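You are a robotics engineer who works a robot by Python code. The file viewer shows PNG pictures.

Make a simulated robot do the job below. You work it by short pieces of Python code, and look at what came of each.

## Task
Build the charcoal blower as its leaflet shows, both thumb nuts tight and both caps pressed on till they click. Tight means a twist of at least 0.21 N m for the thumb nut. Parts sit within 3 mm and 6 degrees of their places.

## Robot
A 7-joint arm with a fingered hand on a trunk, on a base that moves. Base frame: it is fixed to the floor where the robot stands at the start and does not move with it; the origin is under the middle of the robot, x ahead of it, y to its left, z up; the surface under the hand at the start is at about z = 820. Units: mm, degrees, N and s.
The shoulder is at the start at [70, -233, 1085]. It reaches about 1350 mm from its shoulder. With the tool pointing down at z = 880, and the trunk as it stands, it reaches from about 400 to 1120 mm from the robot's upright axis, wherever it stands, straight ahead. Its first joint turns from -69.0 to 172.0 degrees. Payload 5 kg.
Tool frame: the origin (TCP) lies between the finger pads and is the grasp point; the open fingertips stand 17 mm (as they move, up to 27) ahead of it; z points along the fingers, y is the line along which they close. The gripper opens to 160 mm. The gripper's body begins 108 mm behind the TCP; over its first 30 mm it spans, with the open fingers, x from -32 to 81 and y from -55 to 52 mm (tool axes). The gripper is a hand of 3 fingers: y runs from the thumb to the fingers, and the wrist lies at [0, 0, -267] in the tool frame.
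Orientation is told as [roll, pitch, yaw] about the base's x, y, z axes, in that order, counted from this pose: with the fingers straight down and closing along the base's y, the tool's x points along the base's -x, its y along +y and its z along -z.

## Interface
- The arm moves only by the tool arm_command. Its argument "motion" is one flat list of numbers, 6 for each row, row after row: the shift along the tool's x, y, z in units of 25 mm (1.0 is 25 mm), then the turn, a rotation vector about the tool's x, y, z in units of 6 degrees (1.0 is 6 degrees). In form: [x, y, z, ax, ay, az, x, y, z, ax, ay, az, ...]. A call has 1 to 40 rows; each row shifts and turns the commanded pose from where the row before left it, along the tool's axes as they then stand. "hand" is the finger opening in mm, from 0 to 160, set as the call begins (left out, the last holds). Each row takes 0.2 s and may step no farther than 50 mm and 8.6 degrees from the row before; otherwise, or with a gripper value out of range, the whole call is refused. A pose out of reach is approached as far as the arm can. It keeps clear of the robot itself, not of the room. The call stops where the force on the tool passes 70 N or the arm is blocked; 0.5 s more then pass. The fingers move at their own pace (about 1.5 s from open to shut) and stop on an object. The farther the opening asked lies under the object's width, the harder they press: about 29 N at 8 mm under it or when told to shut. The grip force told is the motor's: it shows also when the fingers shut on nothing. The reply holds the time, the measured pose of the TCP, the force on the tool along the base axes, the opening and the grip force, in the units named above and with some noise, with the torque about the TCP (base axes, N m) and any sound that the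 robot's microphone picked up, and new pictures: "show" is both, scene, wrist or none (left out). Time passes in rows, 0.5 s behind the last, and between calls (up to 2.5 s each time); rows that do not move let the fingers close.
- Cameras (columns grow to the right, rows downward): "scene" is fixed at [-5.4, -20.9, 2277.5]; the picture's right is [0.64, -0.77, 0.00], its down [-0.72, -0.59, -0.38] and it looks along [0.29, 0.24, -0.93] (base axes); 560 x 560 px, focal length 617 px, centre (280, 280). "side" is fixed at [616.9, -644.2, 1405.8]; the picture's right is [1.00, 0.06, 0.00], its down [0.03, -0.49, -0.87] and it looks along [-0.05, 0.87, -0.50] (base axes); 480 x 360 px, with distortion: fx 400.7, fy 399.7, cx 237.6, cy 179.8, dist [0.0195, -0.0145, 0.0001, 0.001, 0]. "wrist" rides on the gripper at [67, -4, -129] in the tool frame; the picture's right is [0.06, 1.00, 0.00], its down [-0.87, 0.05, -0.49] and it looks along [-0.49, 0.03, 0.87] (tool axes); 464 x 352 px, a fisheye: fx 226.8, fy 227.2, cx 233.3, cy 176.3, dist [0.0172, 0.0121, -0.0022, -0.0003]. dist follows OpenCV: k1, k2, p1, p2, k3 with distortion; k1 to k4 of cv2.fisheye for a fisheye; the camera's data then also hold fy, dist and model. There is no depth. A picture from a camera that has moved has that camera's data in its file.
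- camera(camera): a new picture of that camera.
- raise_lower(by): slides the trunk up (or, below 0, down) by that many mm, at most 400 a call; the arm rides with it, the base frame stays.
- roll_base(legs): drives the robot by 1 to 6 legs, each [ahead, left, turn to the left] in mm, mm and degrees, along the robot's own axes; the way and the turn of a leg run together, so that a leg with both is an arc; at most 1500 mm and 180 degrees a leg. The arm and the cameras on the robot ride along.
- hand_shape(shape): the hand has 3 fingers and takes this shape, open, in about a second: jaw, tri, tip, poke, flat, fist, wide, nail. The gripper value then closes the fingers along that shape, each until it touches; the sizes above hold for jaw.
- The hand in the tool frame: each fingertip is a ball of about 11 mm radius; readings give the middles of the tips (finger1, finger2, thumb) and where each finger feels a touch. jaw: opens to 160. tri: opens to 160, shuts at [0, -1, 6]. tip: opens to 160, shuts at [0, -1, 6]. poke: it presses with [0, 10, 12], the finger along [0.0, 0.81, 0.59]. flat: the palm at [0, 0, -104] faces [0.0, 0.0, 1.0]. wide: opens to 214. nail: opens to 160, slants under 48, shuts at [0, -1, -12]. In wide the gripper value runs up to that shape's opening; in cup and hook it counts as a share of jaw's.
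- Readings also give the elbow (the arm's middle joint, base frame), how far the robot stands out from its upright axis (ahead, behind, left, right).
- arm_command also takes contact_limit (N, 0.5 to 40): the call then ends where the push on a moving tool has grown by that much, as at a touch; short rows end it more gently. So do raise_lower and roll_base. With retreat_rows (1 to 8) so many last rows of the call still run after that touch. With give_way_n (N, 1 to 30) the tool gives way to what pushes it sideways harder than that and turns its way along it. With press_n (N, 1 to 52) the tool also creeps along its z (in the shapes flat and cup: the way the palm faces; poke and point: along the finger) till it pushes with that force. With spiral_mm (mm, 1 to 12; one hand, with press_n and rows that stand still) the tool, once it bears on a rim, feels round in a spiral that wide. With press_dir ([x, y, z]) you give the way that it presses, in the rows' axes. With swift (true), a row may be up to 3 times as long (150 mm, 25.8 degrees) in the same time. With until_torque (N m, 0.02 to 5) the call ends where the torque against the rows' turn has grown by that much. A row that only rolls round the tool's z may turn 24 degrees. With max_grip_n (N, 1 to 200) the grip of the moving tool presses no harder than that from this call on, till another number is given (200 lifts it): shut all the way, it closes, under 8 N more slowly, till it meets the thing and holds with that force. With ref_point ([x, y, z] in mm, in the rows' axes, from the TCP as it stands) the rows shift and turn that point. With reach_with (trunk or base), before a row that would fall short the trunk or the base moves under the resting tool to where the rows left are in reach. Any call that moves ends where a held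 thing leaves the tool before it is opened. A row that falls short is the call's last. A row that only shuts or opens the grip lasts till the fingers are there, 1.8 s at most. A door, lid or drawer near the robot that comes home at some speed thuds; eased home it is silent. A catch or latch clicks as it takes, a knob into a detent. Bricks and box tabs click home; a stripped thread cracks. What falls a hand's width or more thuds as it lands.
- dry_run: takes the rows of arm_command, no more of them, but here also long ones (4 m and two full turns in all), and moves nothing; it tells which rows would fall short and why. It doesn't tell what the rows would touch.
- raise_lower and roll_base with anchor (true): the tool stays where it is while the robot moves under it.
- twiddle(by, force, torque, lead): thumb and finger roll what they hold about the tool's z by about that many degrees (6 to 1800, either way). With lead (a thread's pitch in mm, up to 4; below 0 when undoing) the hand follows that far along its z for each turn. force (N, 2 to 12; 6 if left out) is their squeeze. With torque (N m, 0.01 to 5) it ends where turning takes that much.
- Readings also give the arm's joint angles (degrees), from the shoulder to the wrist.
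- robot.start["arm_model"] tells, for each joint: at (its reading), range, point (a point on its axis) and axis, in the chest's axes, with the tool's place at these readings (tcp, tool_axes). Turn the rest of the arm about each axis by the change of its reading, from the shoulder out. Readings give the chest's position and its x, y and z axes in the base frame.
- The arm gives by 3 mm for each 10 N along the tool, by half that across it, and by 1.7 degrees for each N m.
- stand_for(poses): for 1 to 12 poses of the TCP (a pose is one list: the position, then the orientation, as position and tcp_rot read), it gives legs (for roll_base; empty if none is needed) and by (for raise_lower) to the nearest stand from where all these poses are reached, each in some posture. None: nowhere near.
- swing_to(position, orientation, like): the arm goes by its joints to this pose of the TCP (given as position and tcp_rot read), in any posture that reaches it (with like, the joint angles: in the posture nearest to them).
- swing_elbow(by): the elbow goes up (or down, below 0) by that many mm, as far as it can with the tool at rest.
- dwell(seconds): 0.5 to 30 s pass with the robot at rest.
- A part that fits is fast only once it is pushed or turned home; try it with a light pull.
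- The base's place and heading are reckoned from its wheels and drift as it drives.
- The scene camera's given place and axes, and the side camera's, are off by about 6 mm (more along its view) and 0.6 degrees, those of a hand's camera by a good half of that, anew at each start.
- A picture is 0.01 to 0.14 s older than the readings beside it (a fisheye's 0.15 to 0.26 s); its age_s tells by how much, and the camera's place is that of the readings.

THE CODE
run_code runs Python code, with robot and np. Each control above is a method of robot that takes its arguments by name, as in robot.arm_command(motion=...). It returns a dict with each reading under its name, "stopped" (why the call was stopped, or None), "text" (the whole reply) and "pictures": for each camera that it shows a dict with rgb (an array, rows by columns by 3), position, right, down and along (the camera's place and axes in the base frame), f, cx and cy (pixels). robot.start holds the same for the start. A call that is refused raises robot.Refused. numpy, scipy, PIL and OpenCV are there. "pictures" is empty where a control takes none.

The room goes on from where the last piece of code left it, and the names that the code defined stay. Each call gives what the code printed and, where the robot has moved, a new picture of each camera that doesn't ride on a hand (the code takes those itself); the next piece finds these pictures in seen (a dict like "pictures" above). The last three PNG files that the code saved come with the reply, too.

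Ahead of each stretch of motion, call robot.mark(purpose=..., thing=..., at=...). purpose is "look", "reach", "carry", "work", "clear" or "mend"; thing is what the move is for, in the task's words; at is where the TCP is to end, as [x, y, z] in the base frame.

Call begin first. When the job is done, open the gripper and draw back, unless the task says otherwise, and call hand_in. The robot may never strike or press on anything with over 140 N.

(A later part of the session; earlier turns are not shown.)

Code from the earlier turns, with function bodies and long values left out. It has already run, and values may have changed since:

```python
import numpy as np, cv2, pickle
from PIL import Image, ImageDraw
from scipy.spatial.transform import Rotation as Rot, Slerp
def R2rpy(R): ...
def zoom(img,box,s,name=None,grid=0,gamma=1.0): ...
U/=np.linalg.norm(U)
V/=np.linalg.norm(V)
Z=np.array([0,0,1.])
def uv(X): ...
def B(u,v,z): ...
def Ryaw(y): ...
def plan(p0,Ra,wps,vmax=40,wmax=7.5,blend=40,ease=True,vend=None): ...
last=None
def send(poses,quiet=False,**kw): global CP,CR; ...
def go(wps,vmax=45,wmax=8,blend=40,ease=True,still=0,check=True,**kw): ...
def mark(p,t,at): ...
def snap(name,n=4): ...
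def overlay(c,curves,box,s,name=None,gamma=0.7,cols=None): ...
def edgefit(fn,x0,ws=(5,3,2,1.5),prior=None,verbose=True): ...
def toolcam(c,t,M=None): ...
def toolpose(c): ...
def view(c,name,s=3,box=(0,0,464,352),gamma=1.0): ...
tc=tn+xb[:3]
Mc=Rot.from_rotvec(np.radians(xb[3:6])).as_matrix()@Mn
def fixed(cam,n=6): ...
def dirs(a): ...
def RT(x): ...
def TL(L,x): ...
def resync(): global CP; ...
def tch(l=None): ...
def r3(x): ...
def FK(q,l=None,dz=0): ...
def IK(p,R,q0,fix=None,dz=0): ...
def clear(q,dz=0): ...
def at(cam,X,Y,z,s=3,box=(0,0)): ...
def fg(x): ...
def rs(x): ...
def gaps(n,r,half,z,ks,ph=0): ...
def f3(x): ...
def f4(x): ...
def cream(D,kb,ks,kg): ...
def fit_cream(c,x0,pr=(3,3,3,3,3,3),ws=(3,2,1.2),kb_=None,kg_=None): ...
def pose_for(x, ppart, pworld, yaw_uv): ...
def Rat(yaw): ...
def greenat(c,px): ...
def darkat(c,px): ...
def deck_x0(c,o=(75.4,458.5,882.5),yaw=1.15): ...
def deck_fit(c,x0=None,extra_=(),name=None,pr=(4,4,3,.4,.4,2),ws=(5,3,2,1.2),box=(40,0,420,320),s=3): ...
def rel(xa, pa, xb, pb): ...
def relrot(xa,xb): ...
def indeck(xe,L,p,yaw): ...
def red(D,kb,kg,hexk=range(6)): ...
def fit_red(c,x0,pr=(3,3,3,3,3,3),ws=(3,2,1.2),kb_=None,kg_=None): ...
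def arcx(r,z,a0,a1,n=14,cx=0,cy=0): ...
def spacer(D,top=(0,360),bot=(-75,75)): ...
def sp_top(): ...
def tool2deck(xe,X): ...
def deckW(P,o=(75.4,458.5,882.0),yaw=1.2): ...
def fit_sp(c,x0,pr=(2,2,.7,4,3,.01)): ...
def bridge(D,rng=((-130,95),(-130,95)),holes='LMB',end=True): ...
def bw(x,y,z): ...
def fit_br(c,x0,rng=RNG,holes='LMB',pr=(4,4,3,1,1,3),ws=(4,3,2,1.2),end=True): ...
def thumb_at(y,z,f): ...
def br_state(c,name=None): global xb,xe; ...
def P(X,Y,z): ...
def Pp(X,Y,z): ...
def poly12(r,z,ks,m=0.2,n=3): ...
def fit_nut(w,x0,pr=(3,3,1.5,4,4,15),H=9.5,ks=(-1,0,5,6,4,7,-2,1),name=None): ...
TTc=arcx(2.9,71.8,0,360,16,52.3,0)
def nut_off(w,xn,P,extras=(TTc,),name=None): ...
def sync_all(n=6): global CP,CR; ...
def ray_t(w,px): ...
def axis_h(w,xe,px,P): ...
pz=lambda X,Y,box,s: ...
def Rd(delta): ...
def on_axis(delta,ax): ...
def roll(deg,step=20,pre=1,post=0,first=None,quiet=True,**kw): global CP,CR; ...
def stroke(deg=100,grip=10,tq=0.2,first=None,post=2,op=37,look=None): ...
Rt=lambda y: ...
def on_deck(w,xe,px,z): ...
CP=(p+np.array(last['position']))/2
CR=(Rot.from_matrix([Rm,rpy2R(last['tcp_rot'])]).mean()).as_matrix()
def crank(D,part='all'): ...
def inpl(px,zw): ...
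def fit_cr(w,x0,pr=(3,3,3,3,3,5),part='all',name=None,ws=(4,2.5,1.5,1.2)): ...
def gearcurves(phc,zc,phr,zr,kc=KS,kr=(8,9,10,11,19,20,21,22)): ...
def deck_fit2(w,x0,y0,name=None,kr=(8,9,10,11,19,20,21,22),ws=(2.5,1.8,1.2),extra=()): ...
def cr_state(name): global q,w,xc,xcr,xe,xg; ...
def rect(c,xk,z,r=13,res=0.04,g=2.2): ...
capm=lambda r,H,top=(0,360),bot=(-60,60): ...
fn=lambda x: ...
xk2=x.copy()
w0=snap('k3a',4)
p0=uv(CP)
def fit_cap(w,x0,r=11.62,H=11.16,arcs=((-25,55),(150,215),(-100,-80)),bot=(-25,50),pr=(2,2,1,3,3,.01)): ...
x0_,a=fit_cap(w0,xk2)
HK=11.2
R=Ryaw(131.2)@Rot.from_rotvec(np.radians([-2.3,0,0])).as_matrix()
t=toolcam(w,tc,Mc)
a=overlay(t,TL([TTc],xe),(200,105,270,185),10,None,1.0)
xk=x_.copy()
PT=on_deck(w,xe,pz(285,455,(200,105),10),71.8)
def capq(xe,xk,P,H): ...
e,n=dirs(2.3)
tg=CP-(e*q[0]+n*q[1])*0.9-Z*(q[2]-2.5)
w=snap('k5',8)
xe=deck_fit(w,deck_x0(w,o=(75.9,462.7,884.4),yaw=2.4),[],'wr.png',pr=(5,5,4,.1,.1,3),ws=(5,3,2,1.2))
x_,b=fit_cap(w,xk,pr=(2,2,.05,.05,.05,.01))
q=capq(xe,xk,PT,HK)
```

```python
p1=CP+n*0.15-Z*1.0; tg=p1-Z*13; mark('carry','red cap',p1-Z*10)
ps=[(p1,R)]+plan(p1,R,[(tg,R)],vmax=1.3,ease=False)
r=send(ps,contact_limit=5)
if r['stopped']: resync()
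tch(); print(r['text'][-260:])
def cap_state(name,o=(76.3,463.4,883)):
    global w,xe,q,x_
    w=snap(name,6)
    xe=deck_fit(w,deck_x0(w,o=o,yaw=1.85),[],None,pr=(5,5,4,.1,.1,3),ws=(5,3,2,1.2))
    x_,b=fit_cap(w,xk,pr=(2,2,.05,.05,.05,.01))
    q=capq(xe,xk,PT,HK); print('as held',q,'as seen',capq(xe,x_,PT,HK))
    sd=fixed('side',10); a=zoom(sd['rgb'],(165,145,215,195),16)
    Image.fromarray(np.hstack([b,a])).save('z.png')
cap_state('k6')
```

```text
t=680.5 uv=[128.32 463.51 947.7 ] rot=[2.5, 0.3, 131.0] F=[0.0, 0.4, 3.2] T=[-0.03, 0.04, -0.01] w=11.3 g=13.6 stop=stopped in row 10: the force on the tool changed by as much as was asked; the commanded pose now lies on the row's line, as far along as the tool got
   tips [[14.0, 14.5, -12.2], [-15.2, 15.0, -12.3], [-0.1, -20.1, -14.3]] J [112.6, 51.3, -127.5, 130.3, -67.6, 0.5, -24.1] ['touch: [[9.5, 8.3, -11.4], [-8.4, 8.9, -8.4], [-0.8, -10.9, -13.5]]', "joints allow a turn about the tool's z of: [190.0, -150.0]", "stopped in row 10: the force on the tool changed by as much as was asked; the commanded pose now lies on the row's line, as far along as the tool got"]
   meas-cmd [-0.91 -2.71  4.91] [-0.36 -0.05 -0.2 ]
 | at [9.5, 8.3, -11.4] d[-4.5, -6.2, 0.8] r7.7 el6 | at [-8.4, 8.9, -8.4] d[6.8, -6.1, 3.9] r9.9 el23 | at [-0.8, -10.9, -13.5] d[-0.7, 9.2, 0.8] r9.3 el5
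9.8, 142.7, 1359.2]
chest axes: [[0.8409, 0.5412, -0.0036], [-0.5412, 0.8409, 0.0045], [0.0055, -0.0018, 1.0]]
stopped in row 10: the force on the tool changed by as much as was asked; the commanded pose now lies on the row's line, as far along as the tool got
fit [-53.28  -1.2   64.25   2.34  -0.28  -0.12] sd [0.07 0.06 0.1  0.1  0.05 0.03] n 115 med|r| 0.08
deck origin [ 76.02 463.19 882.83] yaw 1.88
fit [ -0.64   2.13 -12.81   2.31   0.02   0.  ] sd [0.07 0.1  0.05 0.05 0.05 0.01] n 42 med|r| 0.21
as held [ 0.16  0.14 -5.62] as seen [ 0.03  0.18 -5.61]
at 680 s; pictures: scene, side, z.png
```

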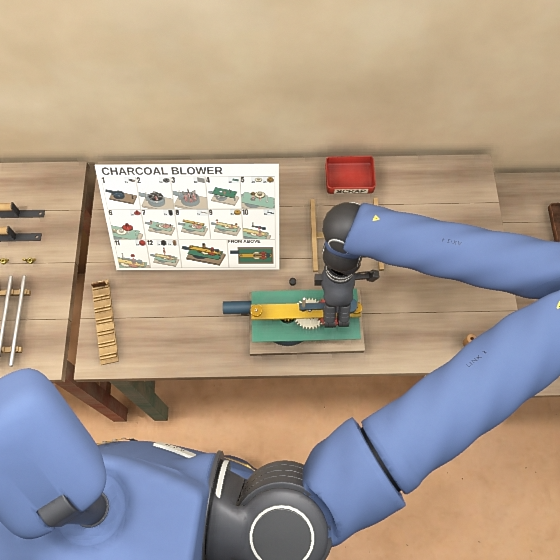

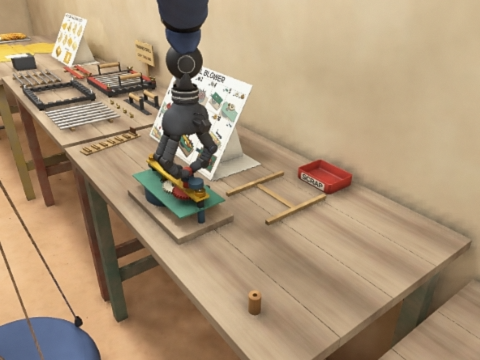

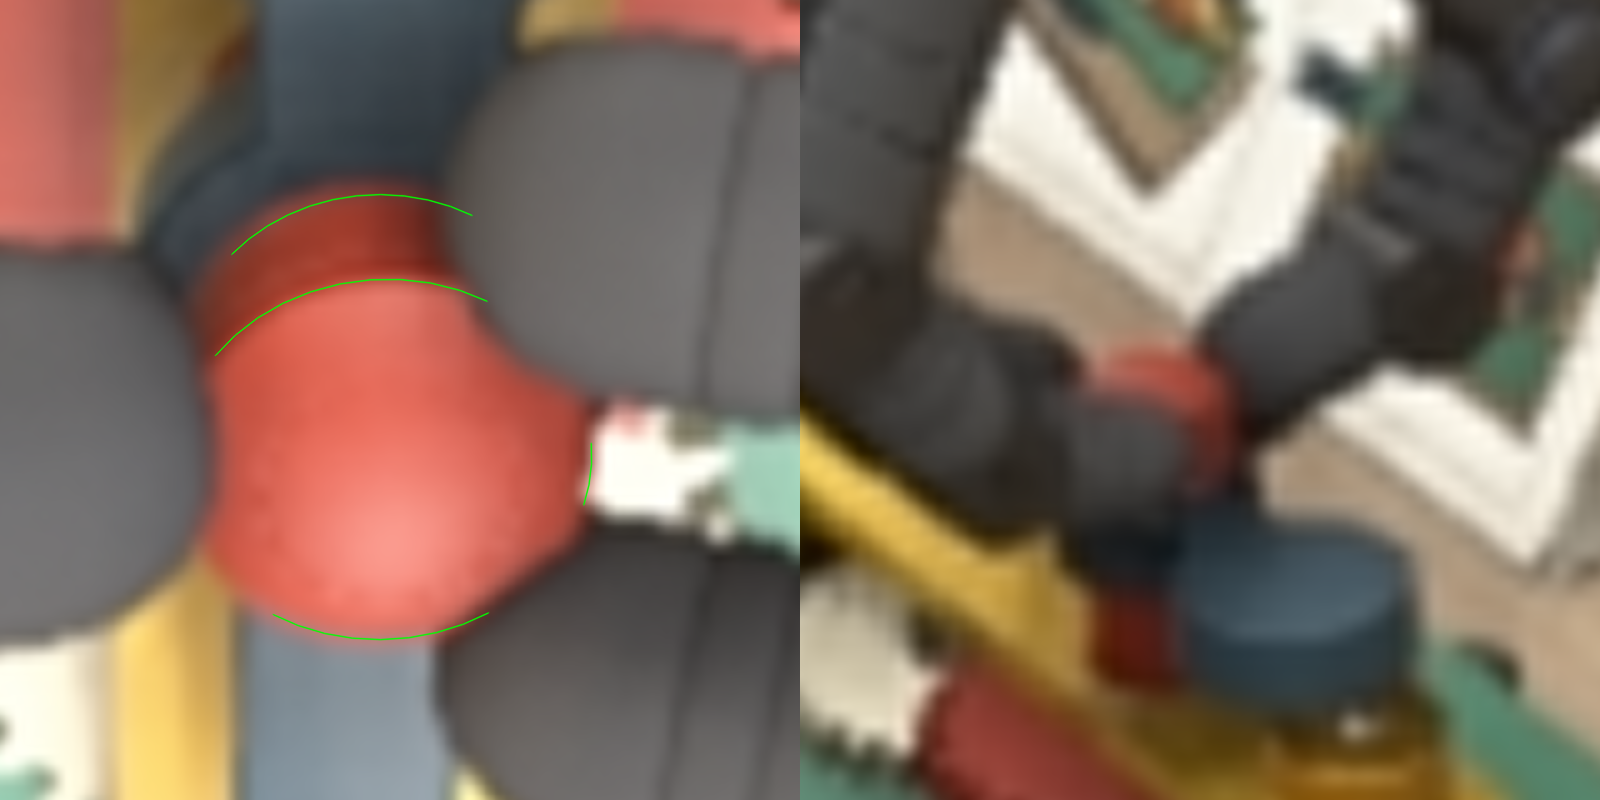

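```python
mark('work','red cap',CP-Z*4)
pd=[float(a) for a in CR.T@(-Z)]
r=send([(CP,CR)]*8,hand=0,max_grip_n=24,press_n=20,press_dir=pd); resync(); tch(); print([l for l in r['text'].split('\n') if not l.startswith(('chest','stands','robot x','trunk','elbow','joint'))])
cap_state('k7')
```

```text
t=682.2 uv=[128.58 463.67 944.9 ] rot=[2.6, 0.1, 130.9] F=[0.7, -5.2, 18.4] T=[-0.06, 0.17, 0.0] w=13.1 g=23.7 stop=None
   tips [[14.6, 14.4, -13.1], [-15.2, 15.0, -12.3], [-0.3, -18.3, -15.3]] J [112.1, 51.2, -127.4, 129.8, -67.6, 0.5, -24.4] ['mean force: [1.15, -3.84, 15.62]', 'touch: [[8.8, 6.5, -7.1], [-8.9, 7.8, -6.4], [-0.3, -10.8, -13.9]]', "joints allow a turn about the tool's z of: [190.0, -150.0]", 'heard: snap']
   meas-cmd [-0.64 -2.54 -2.18] [-0.27  0.16 -0.3 ]
 | at [8.8, 6.5, -7.1] d[-5.8, -7.9, 6.0] r11.5 el31 | at [-8.9, 7.8, -6.4] d[6.3, -7.2, 5.9] r11.2 el32 | at [-0.3, -10.8, -13.9] d[0.0, 7.5, 1.4] r7.6 el11
['t: 682.2', 'position: [439.8, 195.2, 944.9]', 'tcp_rot: [2.6, 0.1, 130.9]', 'contact_force: [0.7, -5.2, 18.4]', 'mean force: [1.15, -3.84, 15.62]', 'torque: [-0.06, 0.17, 0.0]', 'grip_width: 13.1', 'grasp_force: 23.7', 'shape: nail', 'fingertips: [[14.6, 14.4, -13.1], [-15.2, 15.0, -12.3], [-0.3, -18.3, -15.3]]', 'touch: [[8.8, 6.5, -7.1], [-8.9, 7.8, -6.4], [-0.3, -10.8, -13.9]]', 'heard: snap']
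fit [-53.37  -1.27  61.36   2.31  -0.21  -0.18] sd [0.07 0.05 0.11 0.1  0.06 0.03] n 108 med|r| 0.09
deck origin [ 75.92 463.38 882.4 ] yaw 1.95
fit [ -1.49   2.39 -12.81   2.31   0.01   0.  ] sd [0.08 0.1  0.05 0.05 0.05 0.01] n 42 med|r| 0.26
as held [ 0.34 -0.15 -8.56] as seen [-0.65 -0.36 -8.54]
at 682 s; pictures: scene, side, z.png
```

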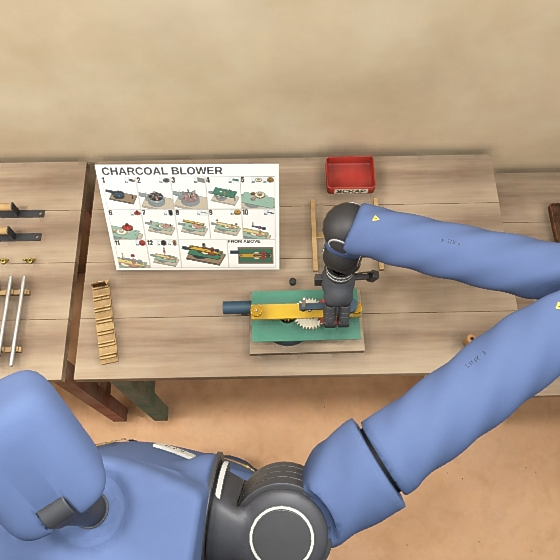

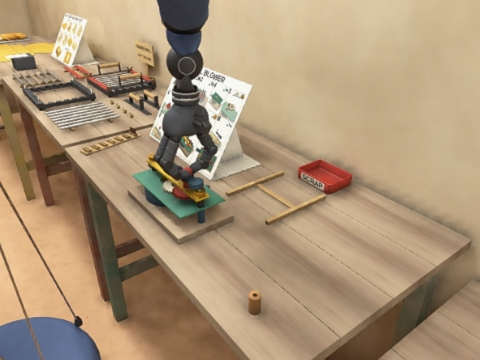

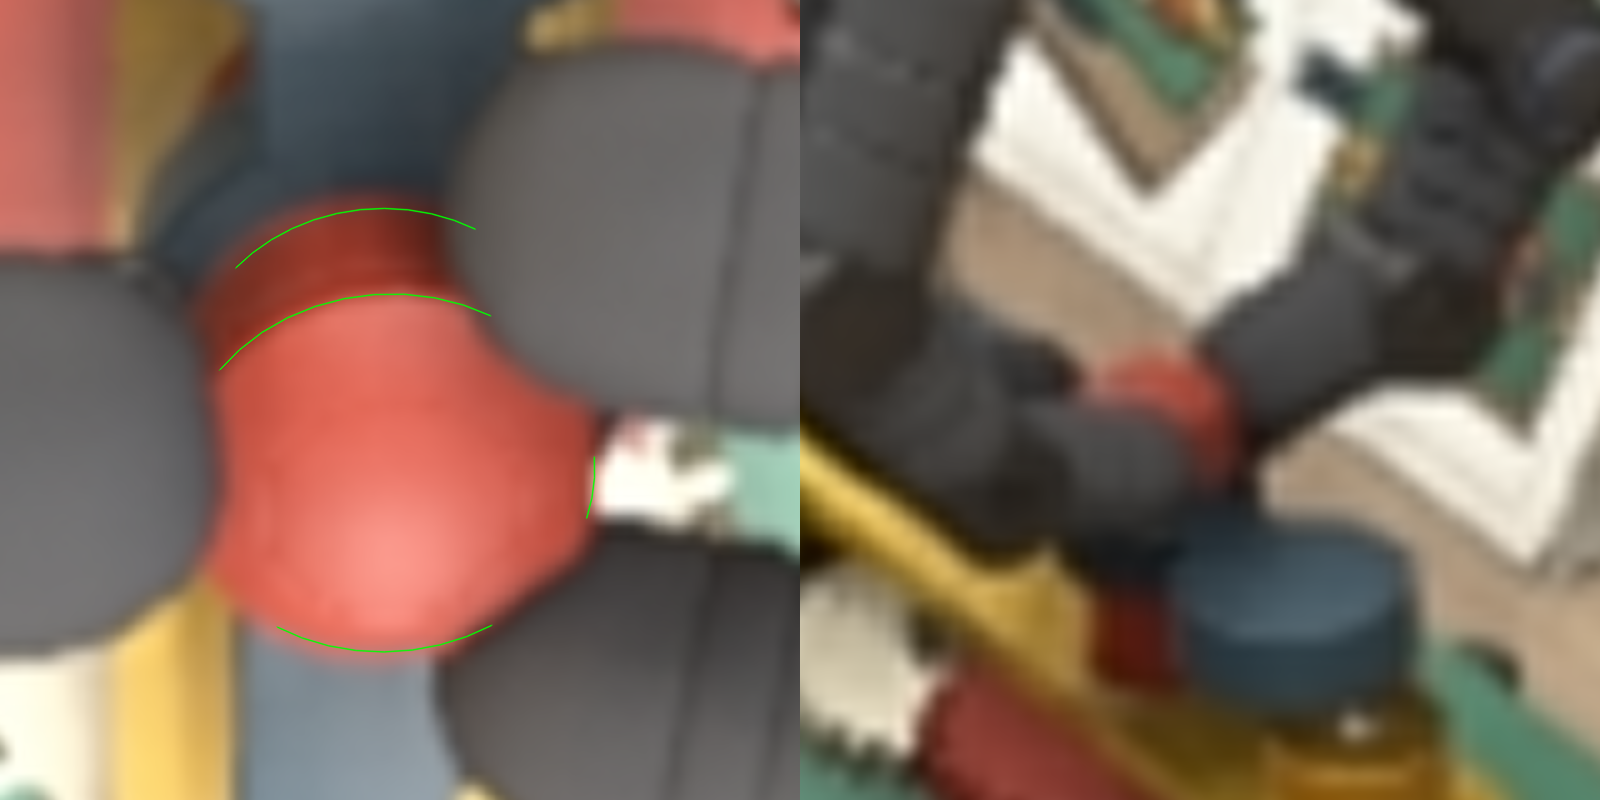

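```python
mark('work','red cap',CP+Z*2)
z0=last['position'][2]
r=send([(CP+Z*3,CR)]+[(CP+Z*5,CR)]*2,quiet=True); print(r['position'],r.get('mean force'),r['contact_force'])
r=send([(CP,CR)]*5,press_n=4,press_dir=[float(a) for a in CR.T@Z]); resync(); tch(); print(r.get('heard'))
cap_state('k8')
```

```text
[439.1, 194.4, 944.5] None [0.9, -1.7, 8.3]
t=684.4 uv=[128.51 462.96 949.4 ] rot=[2.5, 0.2, 131.0] F=[0.6, -0.3, -1.2] T=[-0.01, 0.02, 0.03] w=9.9 g=23.9 stop=None
   tips [[14.5, 13.5, -11.6], [-14.9, 14.8, -11.4], [-0.4, -18.7, -14.6]] J [112.5, 51.4, -126.9, 130.4, -68.1, 0.7, -24.0] ['mean force: [1.33, -1.42, -0.37]', 'touch: [[8.6, 7.9, -8.8], [-10.5, 9.4, -8.8], [-1.2, -9.5, -12.0]]', "joints allow a turn about the tool's z of: [190.0, -150.0]", 'heard: pop']
   meas-cmd [-0.72 -3.26  0.64] [-0.28  0.02 -0.2 ]
 | at [8.6, 7.9, -8.8] d[-5.9, -5.6, 2.8] r8.6 el19 | at [-10.5, 9.4, -8.8] d[4.4, -5.4, 2.6] r7.4 el20 | at [-1.2, -9.5, -12.0] d[-0.8, 9.2, 2.6] r9.6 el16
pop
fit [-53.06  -1.16  66.14   2.27  -0.24  -0.09] sd [0.07 0.05 0.11 0.09 0.06 0.03] n 115 med|r| 0.09
deck origin [ 76.24 463.08 883.77] yaw 1.86
fit [ -0.87   2.44 -12.8    2.31   0.02   0.  ] sd [0.08 0.09 0.05 0.05 0.05 0.01] n 40 med|r| 0.21
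as held [-0.02  0.2  -3.77] as seen [-0.39 -0.06 -3.76]
at 684 s; pictures: scene, side, z.png
```

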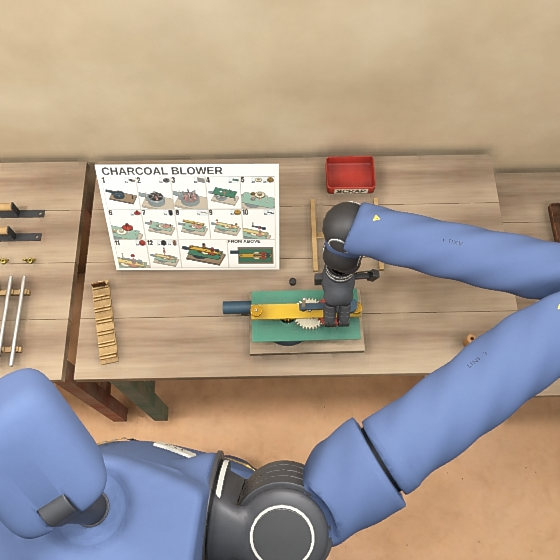

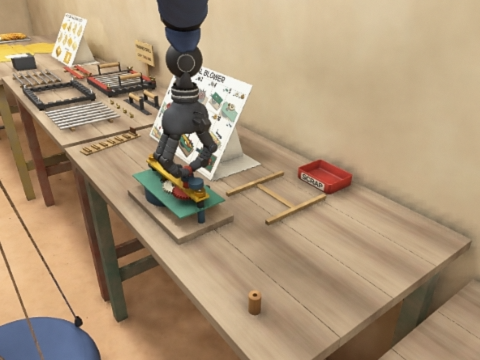

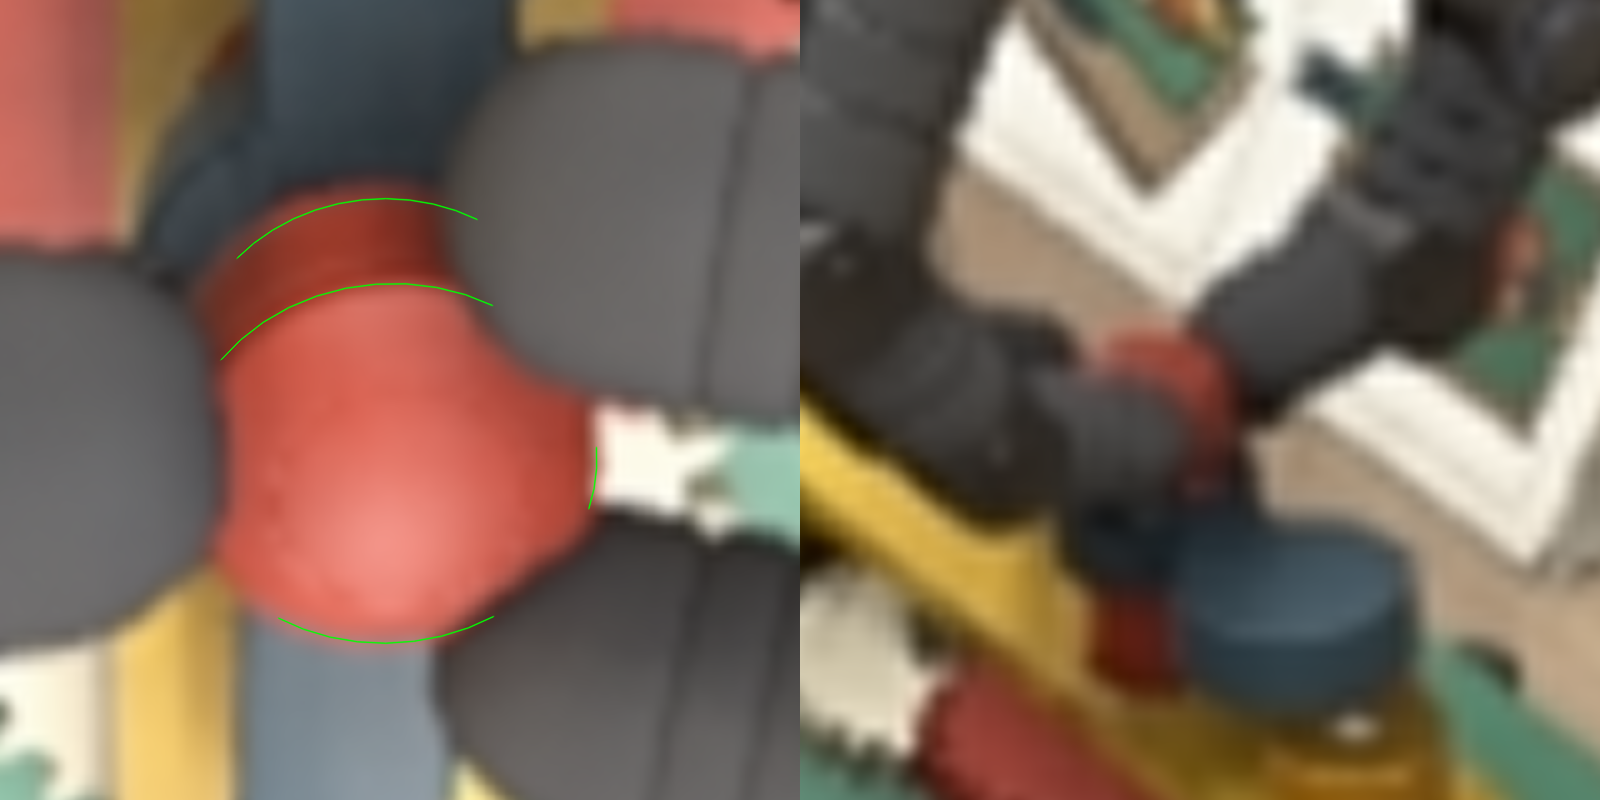

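```python
mark('mend','red cap',CP-Z*3)
pU=CP+Z*5.2
r=send([(CP+Z*2.6,CR),(pU,CR),(pU,CR)]+plan(pU,CR,[(pU-Z*6,CR)],vmax=1.5,ease=False),hand=0,max_grip_n=18,contact_limit=6); print(r.get('heard'))
if r['stopped']: resync()
r=send([(CP,CR)]*8,press_n=11,press_dir=pd); resync(); tch(); print(r.get('heard'))
cap_state('k9')
```

```text
t=686.2 uv=[128.61 464.17 949.  ] rot=[2.5, 0.2, 131.0] F=[1.6, -1.4, 0.7] T=[0.05, 0.02, -0.01] w=10.0 g=17.9 stop=None
   tips [[16.2, 13.1, -11.6], [-14.9, 14.8, -11.4], [-0.4, -18.7, -14.6]] J [112.3, 51.4, -126.8, 130.3, -68.2, 0.5, -24.0] ['touch: [[9.6, 8.3, -10.9], [-10.0, 9.1, -9.8], [-1.3, -10.6, -11.7]]', "joints allow a turn about the tool's z of: [190.0, -150.0]"]
   meas-cmd [-0.62 -2.04 -0.1 ] [-0.28  0.02 -0.2 ]
None
t=688.0 uv=[129.05 463.29 945.  ] rot=[2.6, 0.3, 131.0] F=[1.7, -5.3, 10.0] T=[-0.03, 0.05, -0.02] w=11.2 g=18.1 stop=None
   tips [[16.2, 13.1, -11.6], [-15.1, 15.7, -12.5], [-0.4, -18.7, -14.6]] J [111.8, 51.4, -126.8, 130.1, -68.0, 0.3, -24.3] ['mean force: [1.1, -2.8, 8.47]', 'touch: [[8.7, 7.2, -9.1], [-8.7, 9.1, -8.3], [-1.3, -10.9, -13.0]]', "joints allow a turn about the tool's z of: [190.0, -150.0]", 'heard: snap']
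   meas-cmd [-0.18 -2.92 -4.1 ] [-0.42  0.03 -0.2 ]
 | at [8.7, 7.2, -9.1] d[-7.5, -5.9, 2.5] r9.9 el15 | at [-8.7, 9.1, -8.3] d[6.4, -6.6, 4.2] r10.1 el25 | at [-1.3, -10.9, -13.0] d[-0.9, 7.8, 1.6] r8.0 el12
snap
fit [-53.44  -1.18  62.11   2.35  -0.18  -0.14] sd [0.07 0.06 0.1  0.1  0.06 0.03] n 114 med|r| 0.10
deck origin [ 75.85 463.25 883.29] yaw 1.90
fit [ -1.14   2.44 -12.81   2.31   0.02   0.  ] sd [0.08 0.09 0.05 0.05 0.05 0.01] n 42 med|r| 0.25
as held [ 0.45  0.06 -7.85] as seen [-0.19 -0.2  -7.83]
at 688 s; pictures: scene, side, z.png
```

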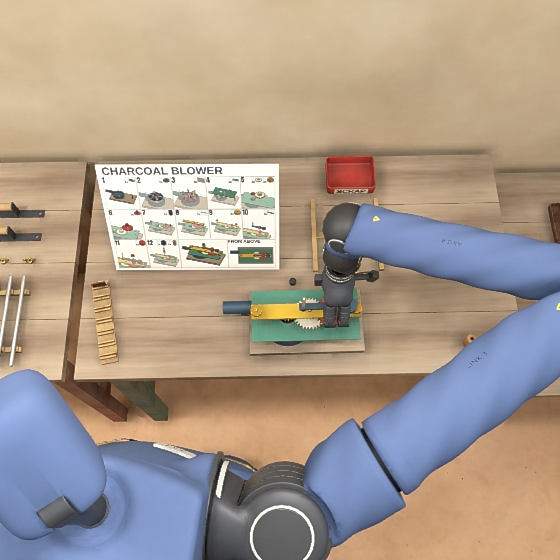

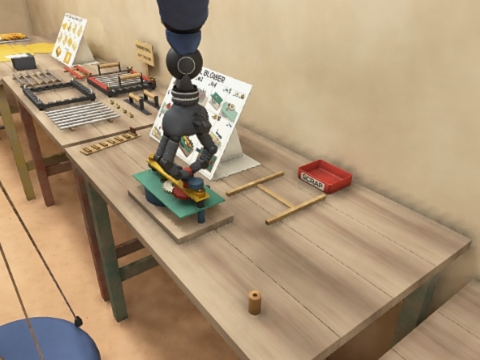

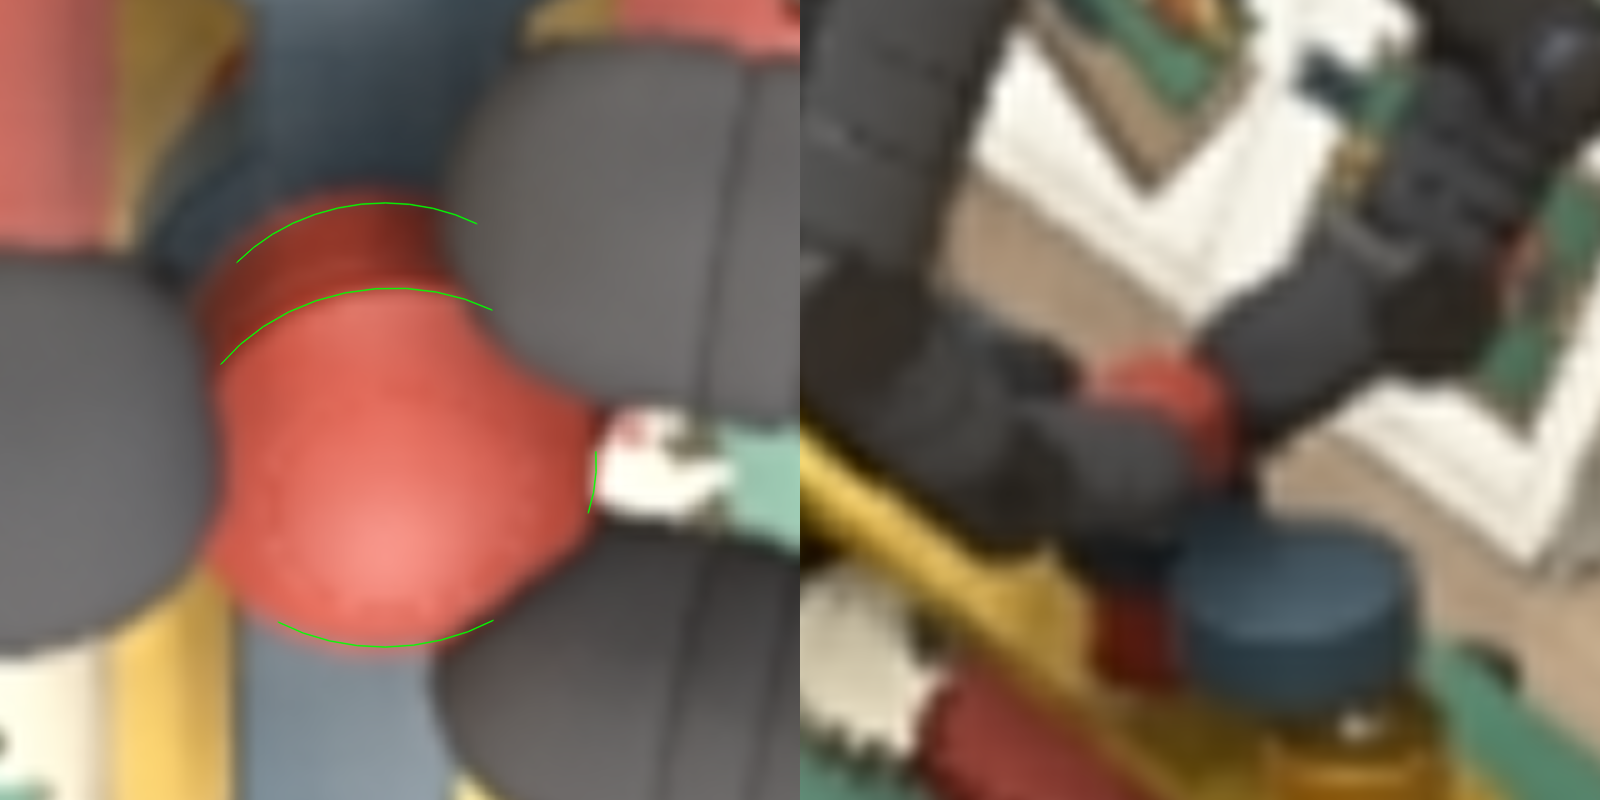

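```python
mark('work','red cap',CP+Z*1)
p1=CP+Z*4.2+U*0.5
r=send([(CP+Z*2.1+U*0.3,CR)]+[(p1,CR)]*5,quiet=True); F=uv(r['mean force']); print(F,uv(r['contact_force']),r.get('heard'))
Fz=(F[2]+r['contact_force'][2])/2 if abs(F[2]-r['contact_force'][2])<1.5 else r['contact_force'][2]
dz=np.clip((Fz+2.0)/2.2,0,2.2); print('dz',dz)
r=send([(CP+Z*dz/2,CR)]+[(CP+Z*dz,CR)]*5,quiet=True); print(uv(r['mean force']),uv(r['contact_force']),r.get('heard'),uv(r['position']))
cap_state('k10')
```

```text
[ 2.43  0.4  -0.85] [ 2.8   0.42 -1.8 ] None
dz 0.3068181818181818
[-0.07  0.26 -1.68] [-1.05  1.25 -1.2 ] None [129.17 462.03 946.3 ]
fit [-53.5   -1.24  62.77   2.33  -0.31  -0.13] sd [0.06 0.05 0.1  0.09 0.05 0.03] n 115 med|r| 0.08
deck origin [ 76.29 463.29 887.14] yaw 1.89
fit [ -0.82   2.27 -12.8    2.31   0.02   0.  ] sd [0.07 0.1  0.05 0.05 0.05 0.01] n 41 med|r| 0.24
as held [ 0.35  0.01 -7.07] as seen [ 0.04 -0.08 -7.06]
at 691 s; pictures: scene, side, z.png
```

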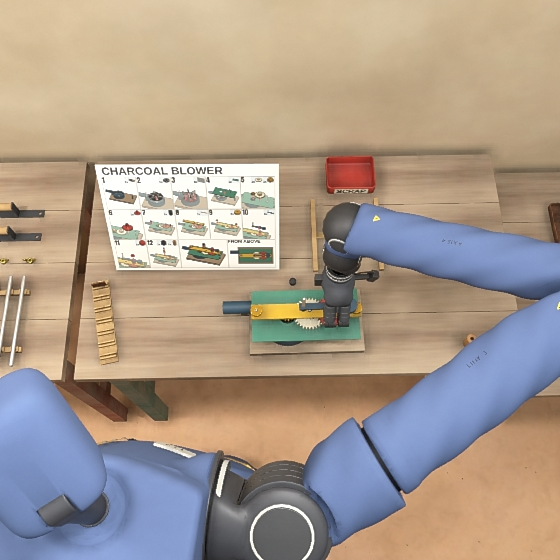

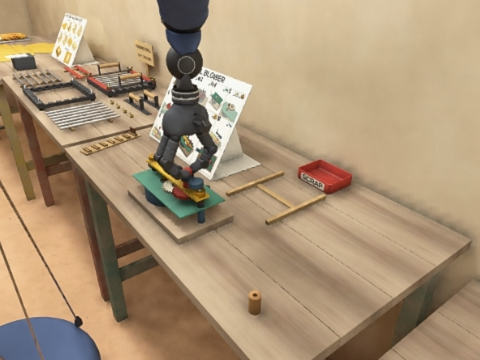

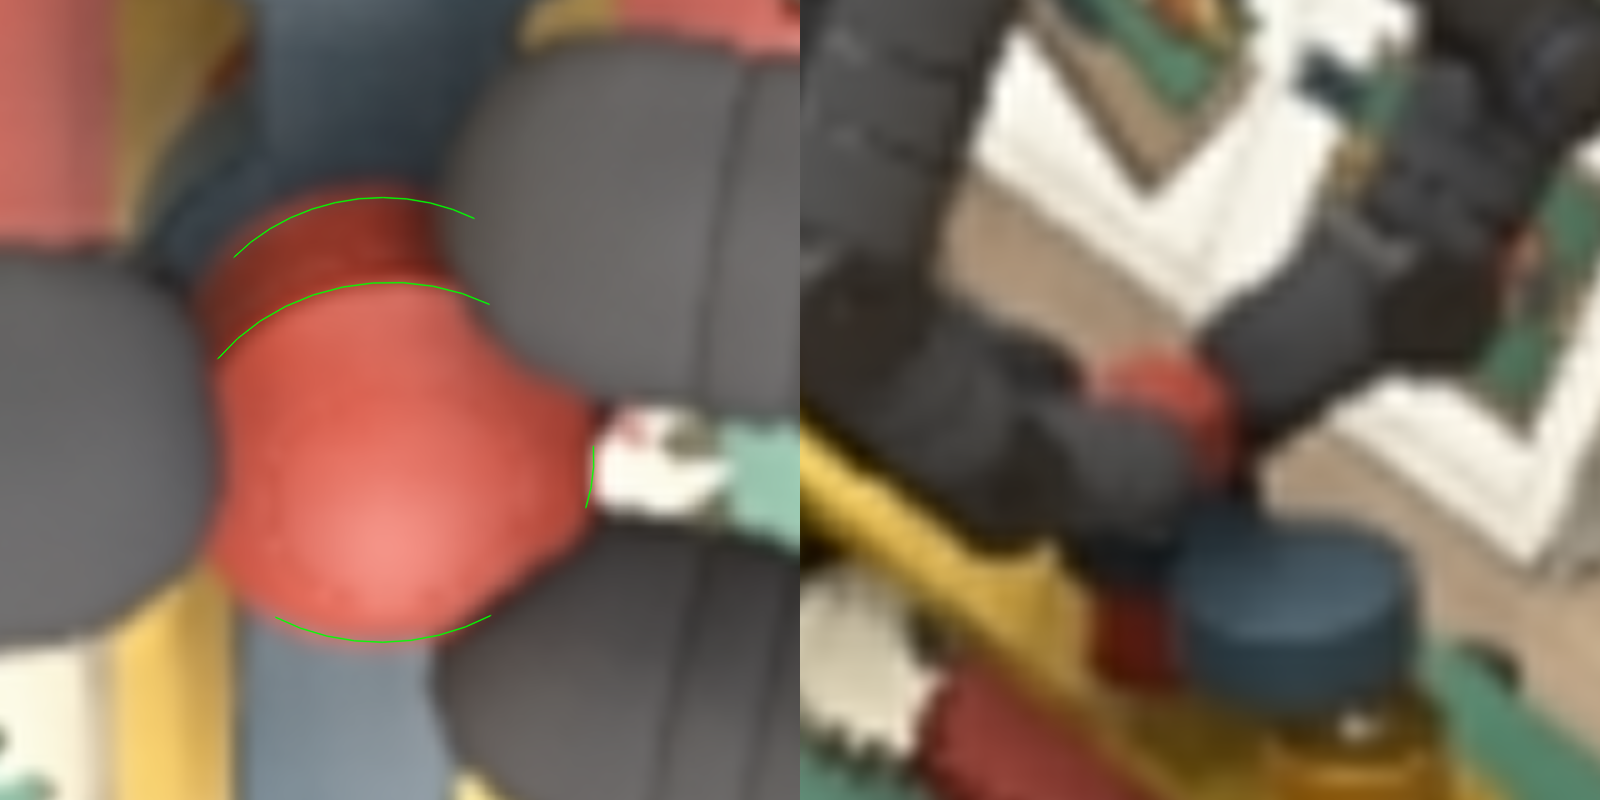

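```python
p0=uv(CP)
mark('clear','red cap',B(p0[0],p0[1],975))
pL=CP-Z*1.0
r=send([(pL,CR)]*3+plan(pL,CR,[(B(p0[0]+1,p0[1],972),CR)],vmax=11),hand=40); print(r.get('heard'))
R=Ryaw(131.2)@Rot.from_rotvec(np.radians([-2.5,0,0])).as_matrix()
mark('reach','wooden handle',B(465.5,411,888))
r=go([(B(p0[0]+30,p0[1]-3,990),R),(B(420,415,940),R),(B(465.5,411,888),R)],vmax=48,blend=40,still=3)
w=snap('w1',8); view(w,'wr.png',s=8,box=(160,90,310,230))
sd=fixed('side',12); view(sd,'side.png',s=16,box=(155,135,225,215))
```

```text
t=693.7 uv=[129.06 461.73 968.7 ] rot=[2.6, 0.3, 130.9] F=[-0.5, 0.7, -0.4] T=[0.01, -0.01, 0.01] w=39.1 g=0.0 stop=None
   tips [[15.2, 30.9, -11.5], [-14.5, 29.8, -12.6], [0.2, -32.2, -13.3]] J [113.8, 52.1, -125.5, 131.0, -69.8, 2.4, -23.8] ["joints allow a turn about the tool's z of: [190.0, -150.0]"]
   meas-cmd [-1.67 -4.48 -3.3 ] [-0.42  0.03 -0.3 ]
None
t=696.4 uv=[464.42 403.84 885.7 ] rot=[2.6, 0.3, 130.9] F=[-0.3, 0.3, -0.6] T=[-0.02, 0.02, 0.0] w=39.1 g=0.0 stop=None
   tips [[15.2, 30.9, -11.5], [-14.5, 29.8, -12.6], [0.2, -32.2, -13.3]] J [110.5, 82.8, -127.2, 110.8, -75.8, -3.3, -71.4] ['mean force: [0.17, -0.05, -0.2]', "joints allow a turn about the tool's z of: [240.0, -100.0]"]
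   meas-cmd [-1.08 -7.16 -2.3 ] [-0.29 -0.12 -0.3 ]
at 696 s; pictures: scene, side, wr.png, side.png
```

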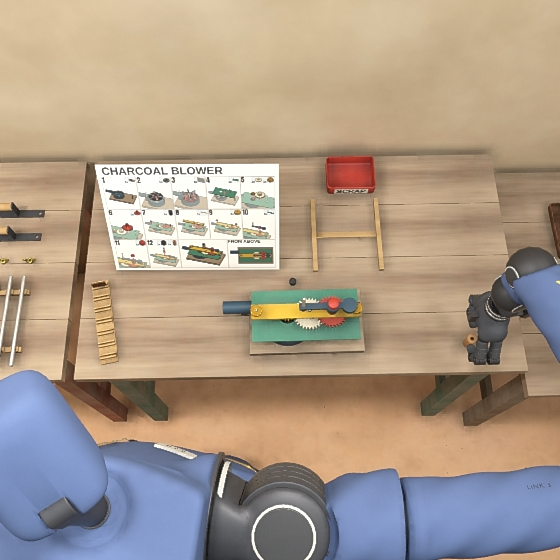

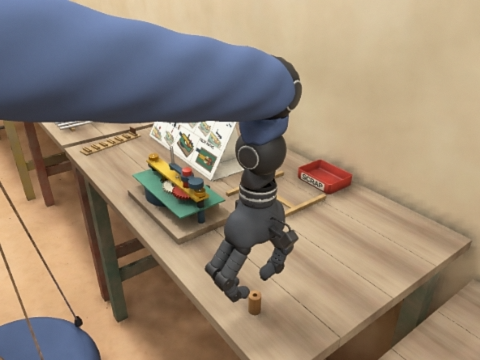

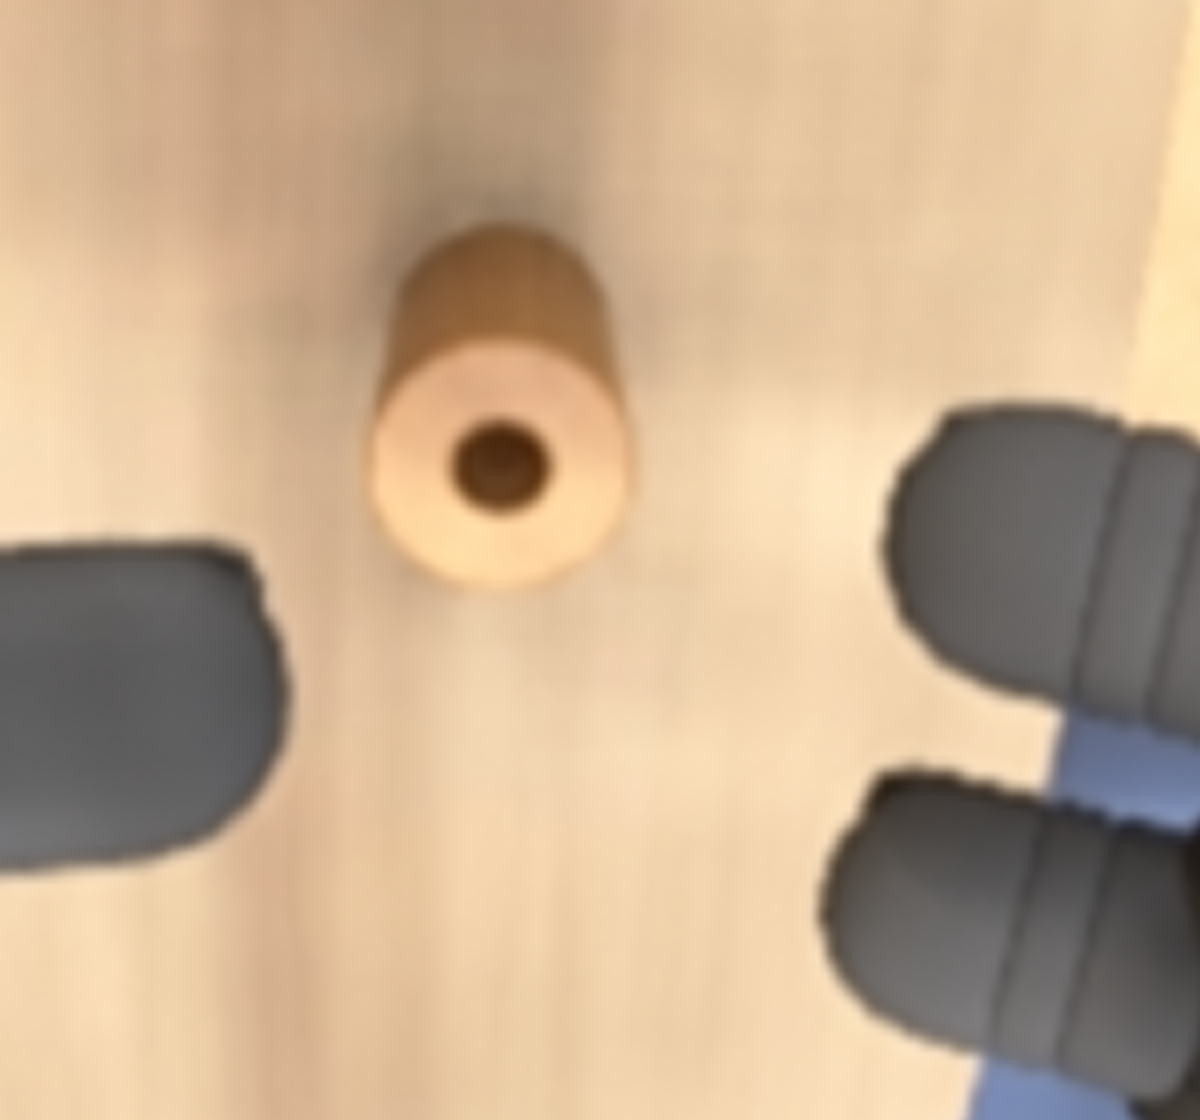

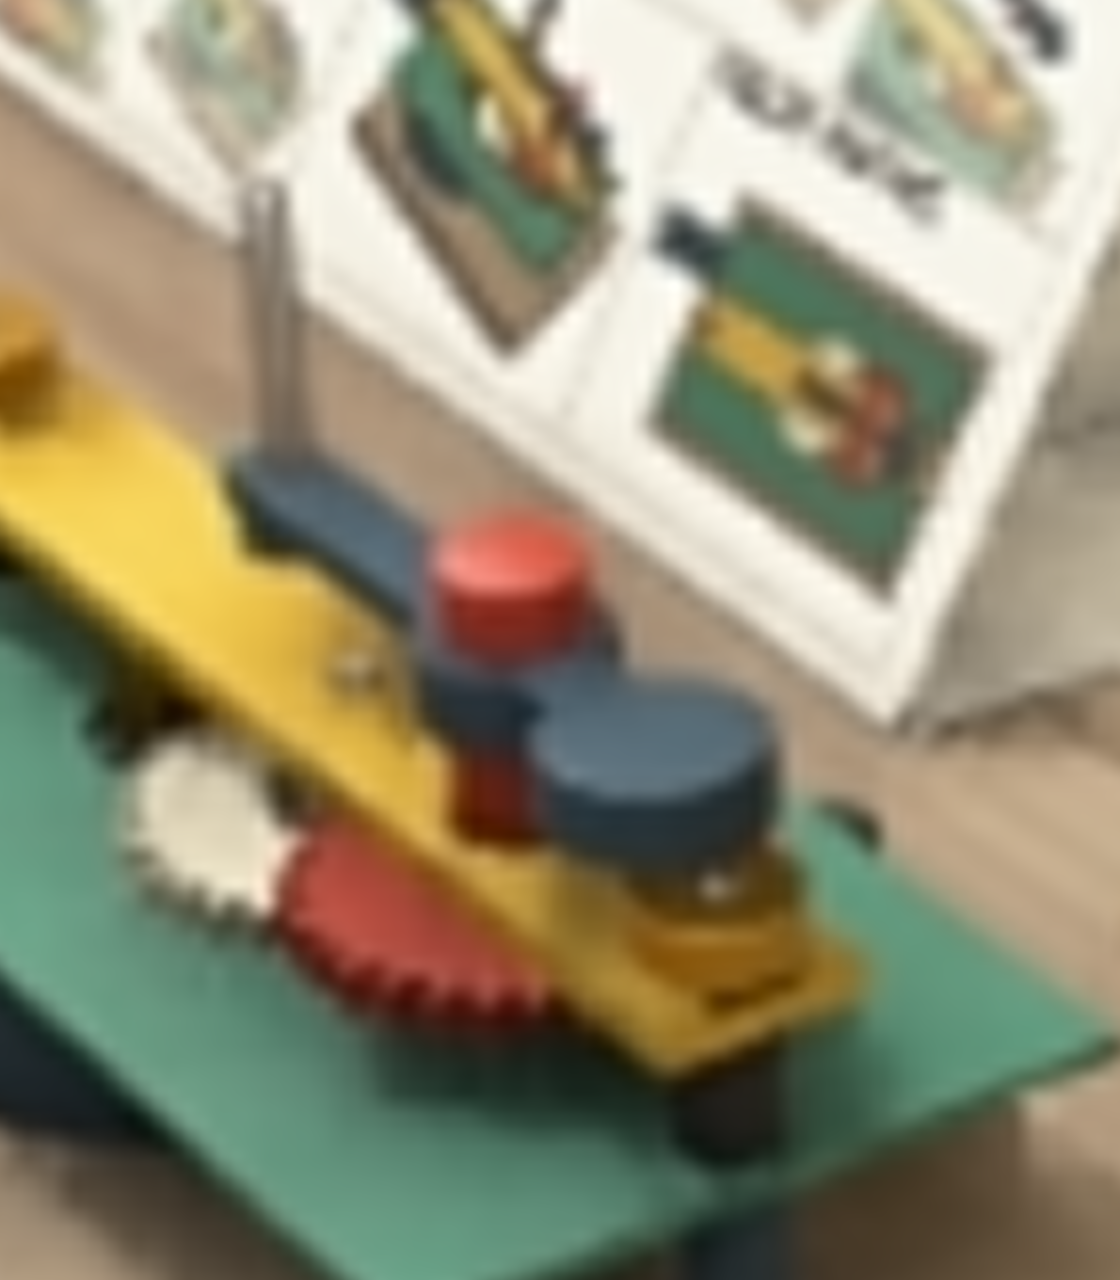

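```python
t=toolcam(w,tc,Mc); p,Rm=toolpose(w); print(uv(p),R2rpy(Rm))
h=inpl(pz(502,467,(160,90),8),857.5); print(h,uv(p+Rm@h))
def hm(D,top=((0,360),),bot=(-70,70),sides=()):
    return [arcx(D[0],0,a,b,max(4,int((b-a)/10))) for a,b in top]+[arcx(D[1],0,0,360,18),arcx(D[0],-D[2],*bot,14)]
fn=lambda x:[(t,l) for l in TL(hm(x[6:]),x)]
x=edgefit(fn,np.r_[h,2.6,-0.1,0,12,4.3,36],ws=(4,2.5,1.2),prior=[2,2,.01,.1,.1,.01,1,1,4]); print(uv(p+Rm@x[:3]))
overlay(t,[l for _,l in fn(x)],(190,110,260,175),14,'z.png',1.0); xh1=x.copy()
```

```text
[465.46 406.72 885.43] [  2.46   0.28 131.  ]
[ 2.37 -5.66 27.72] [467.84 411.25 857.5 ]
fit [ 2.48 -5.83 27.72  2.58 -0.1   0.   11.5   4.12 40.88] sd [0.05 0.05 0.01 0.09 0.1  0.01 0.05 0.06 0.58] n 77 med|r| 0.11
[467.94 411.42 857.49]
at 696 s; pictures: z.png
```

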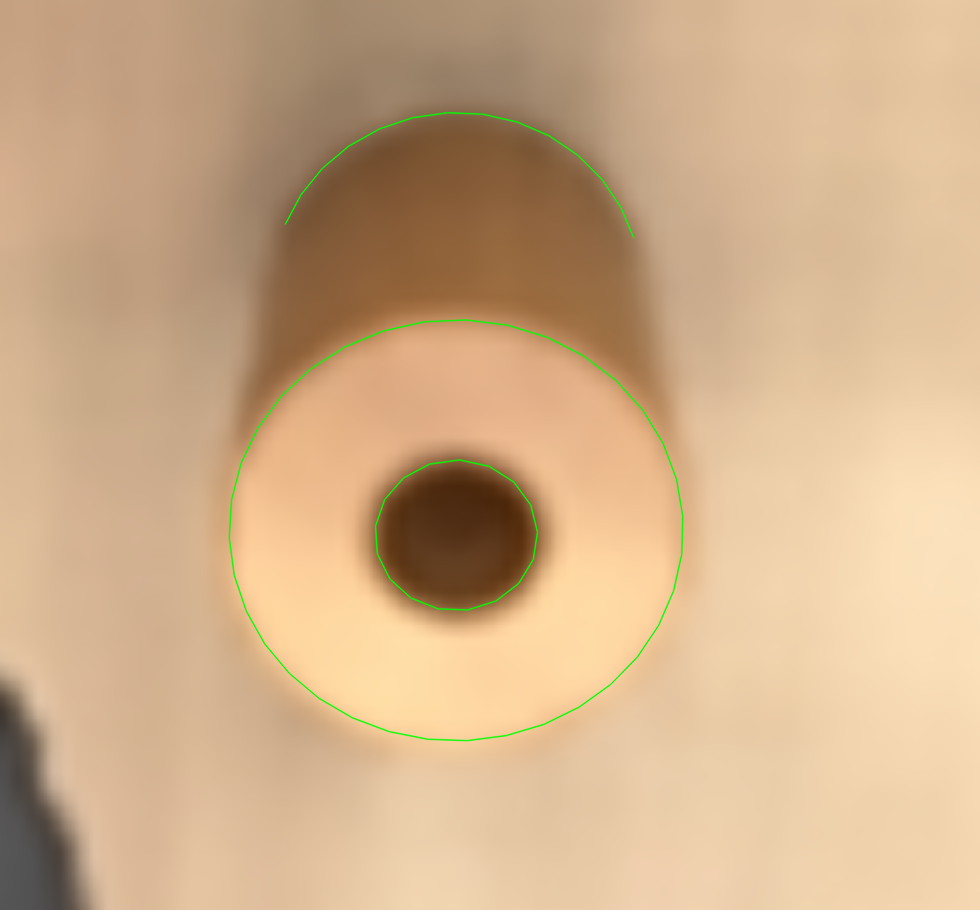

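```python
pa=CP+U*3.0+V*7.2
tg=pa-Z*(885.5-832)
mark('reach','wooden handle',tg)
r=go([(pa-Z*18,R),(tg,R)],vmax=12,blend=8,still=3); tch()
w=snap('w2',8); t=toolcam(w,tc,Mc); p,Rm=toolpose(w); print(uv(p))
DH=xh1[6:].copy()
fn=lambda x:[(t,l) for l in TL(hm([DH[0],DH[1],x[6]]),x)]
x=edgefit(fn,np.r_[-0.3,2.5,-26,2.6,-0.1,0,40],ws=(7,4,2.5,1.2),prior=[3,3,3,.1,.1,.01,2]); print(uv(p+Rm@x[:3]))
overlay(t,[l for _,l in fn(x)],(175,125,295,235),9,'z.png',1.0); xh2=x.copy()
```

```text
t=698.5 uv=[466.66 412.22 830.9 ] rot=[2.6, 0.3, 130.9] F=[0.1, 0.5, 0.1] T=[-0.01, 0.02, 0.01] w=39.1 g=0.1 stop=None
   tips [[15.2, 30.9, -11.5], [-14.5, 29.8, -12.6], [0.2, -32.2, -13.3]] J [102.8, 80.4, -126.0, 107.5, -69.4, -4.7, -72.6] ['mean force: [0.13, -0.39, -0.23]', "joints allow a turn about the tool's z of: [240.0, -100.0]"]
   meas-cmd [-1.84 -5.98 -3.6 ] [-0.29 -0.12 -0.3 ]
no touch
[467.75 414.52 831.32]
fit [ -0.32   4.91 -26.56   2.56  -0.1   -0.    40.29] sd [0.22 0.05 0.33 0.09 0.1  0.01 0.39] n 73 med|r| 0.13
[467.42 410.68 858.05]
at 699 s; pictures: scene, side, z.png
```

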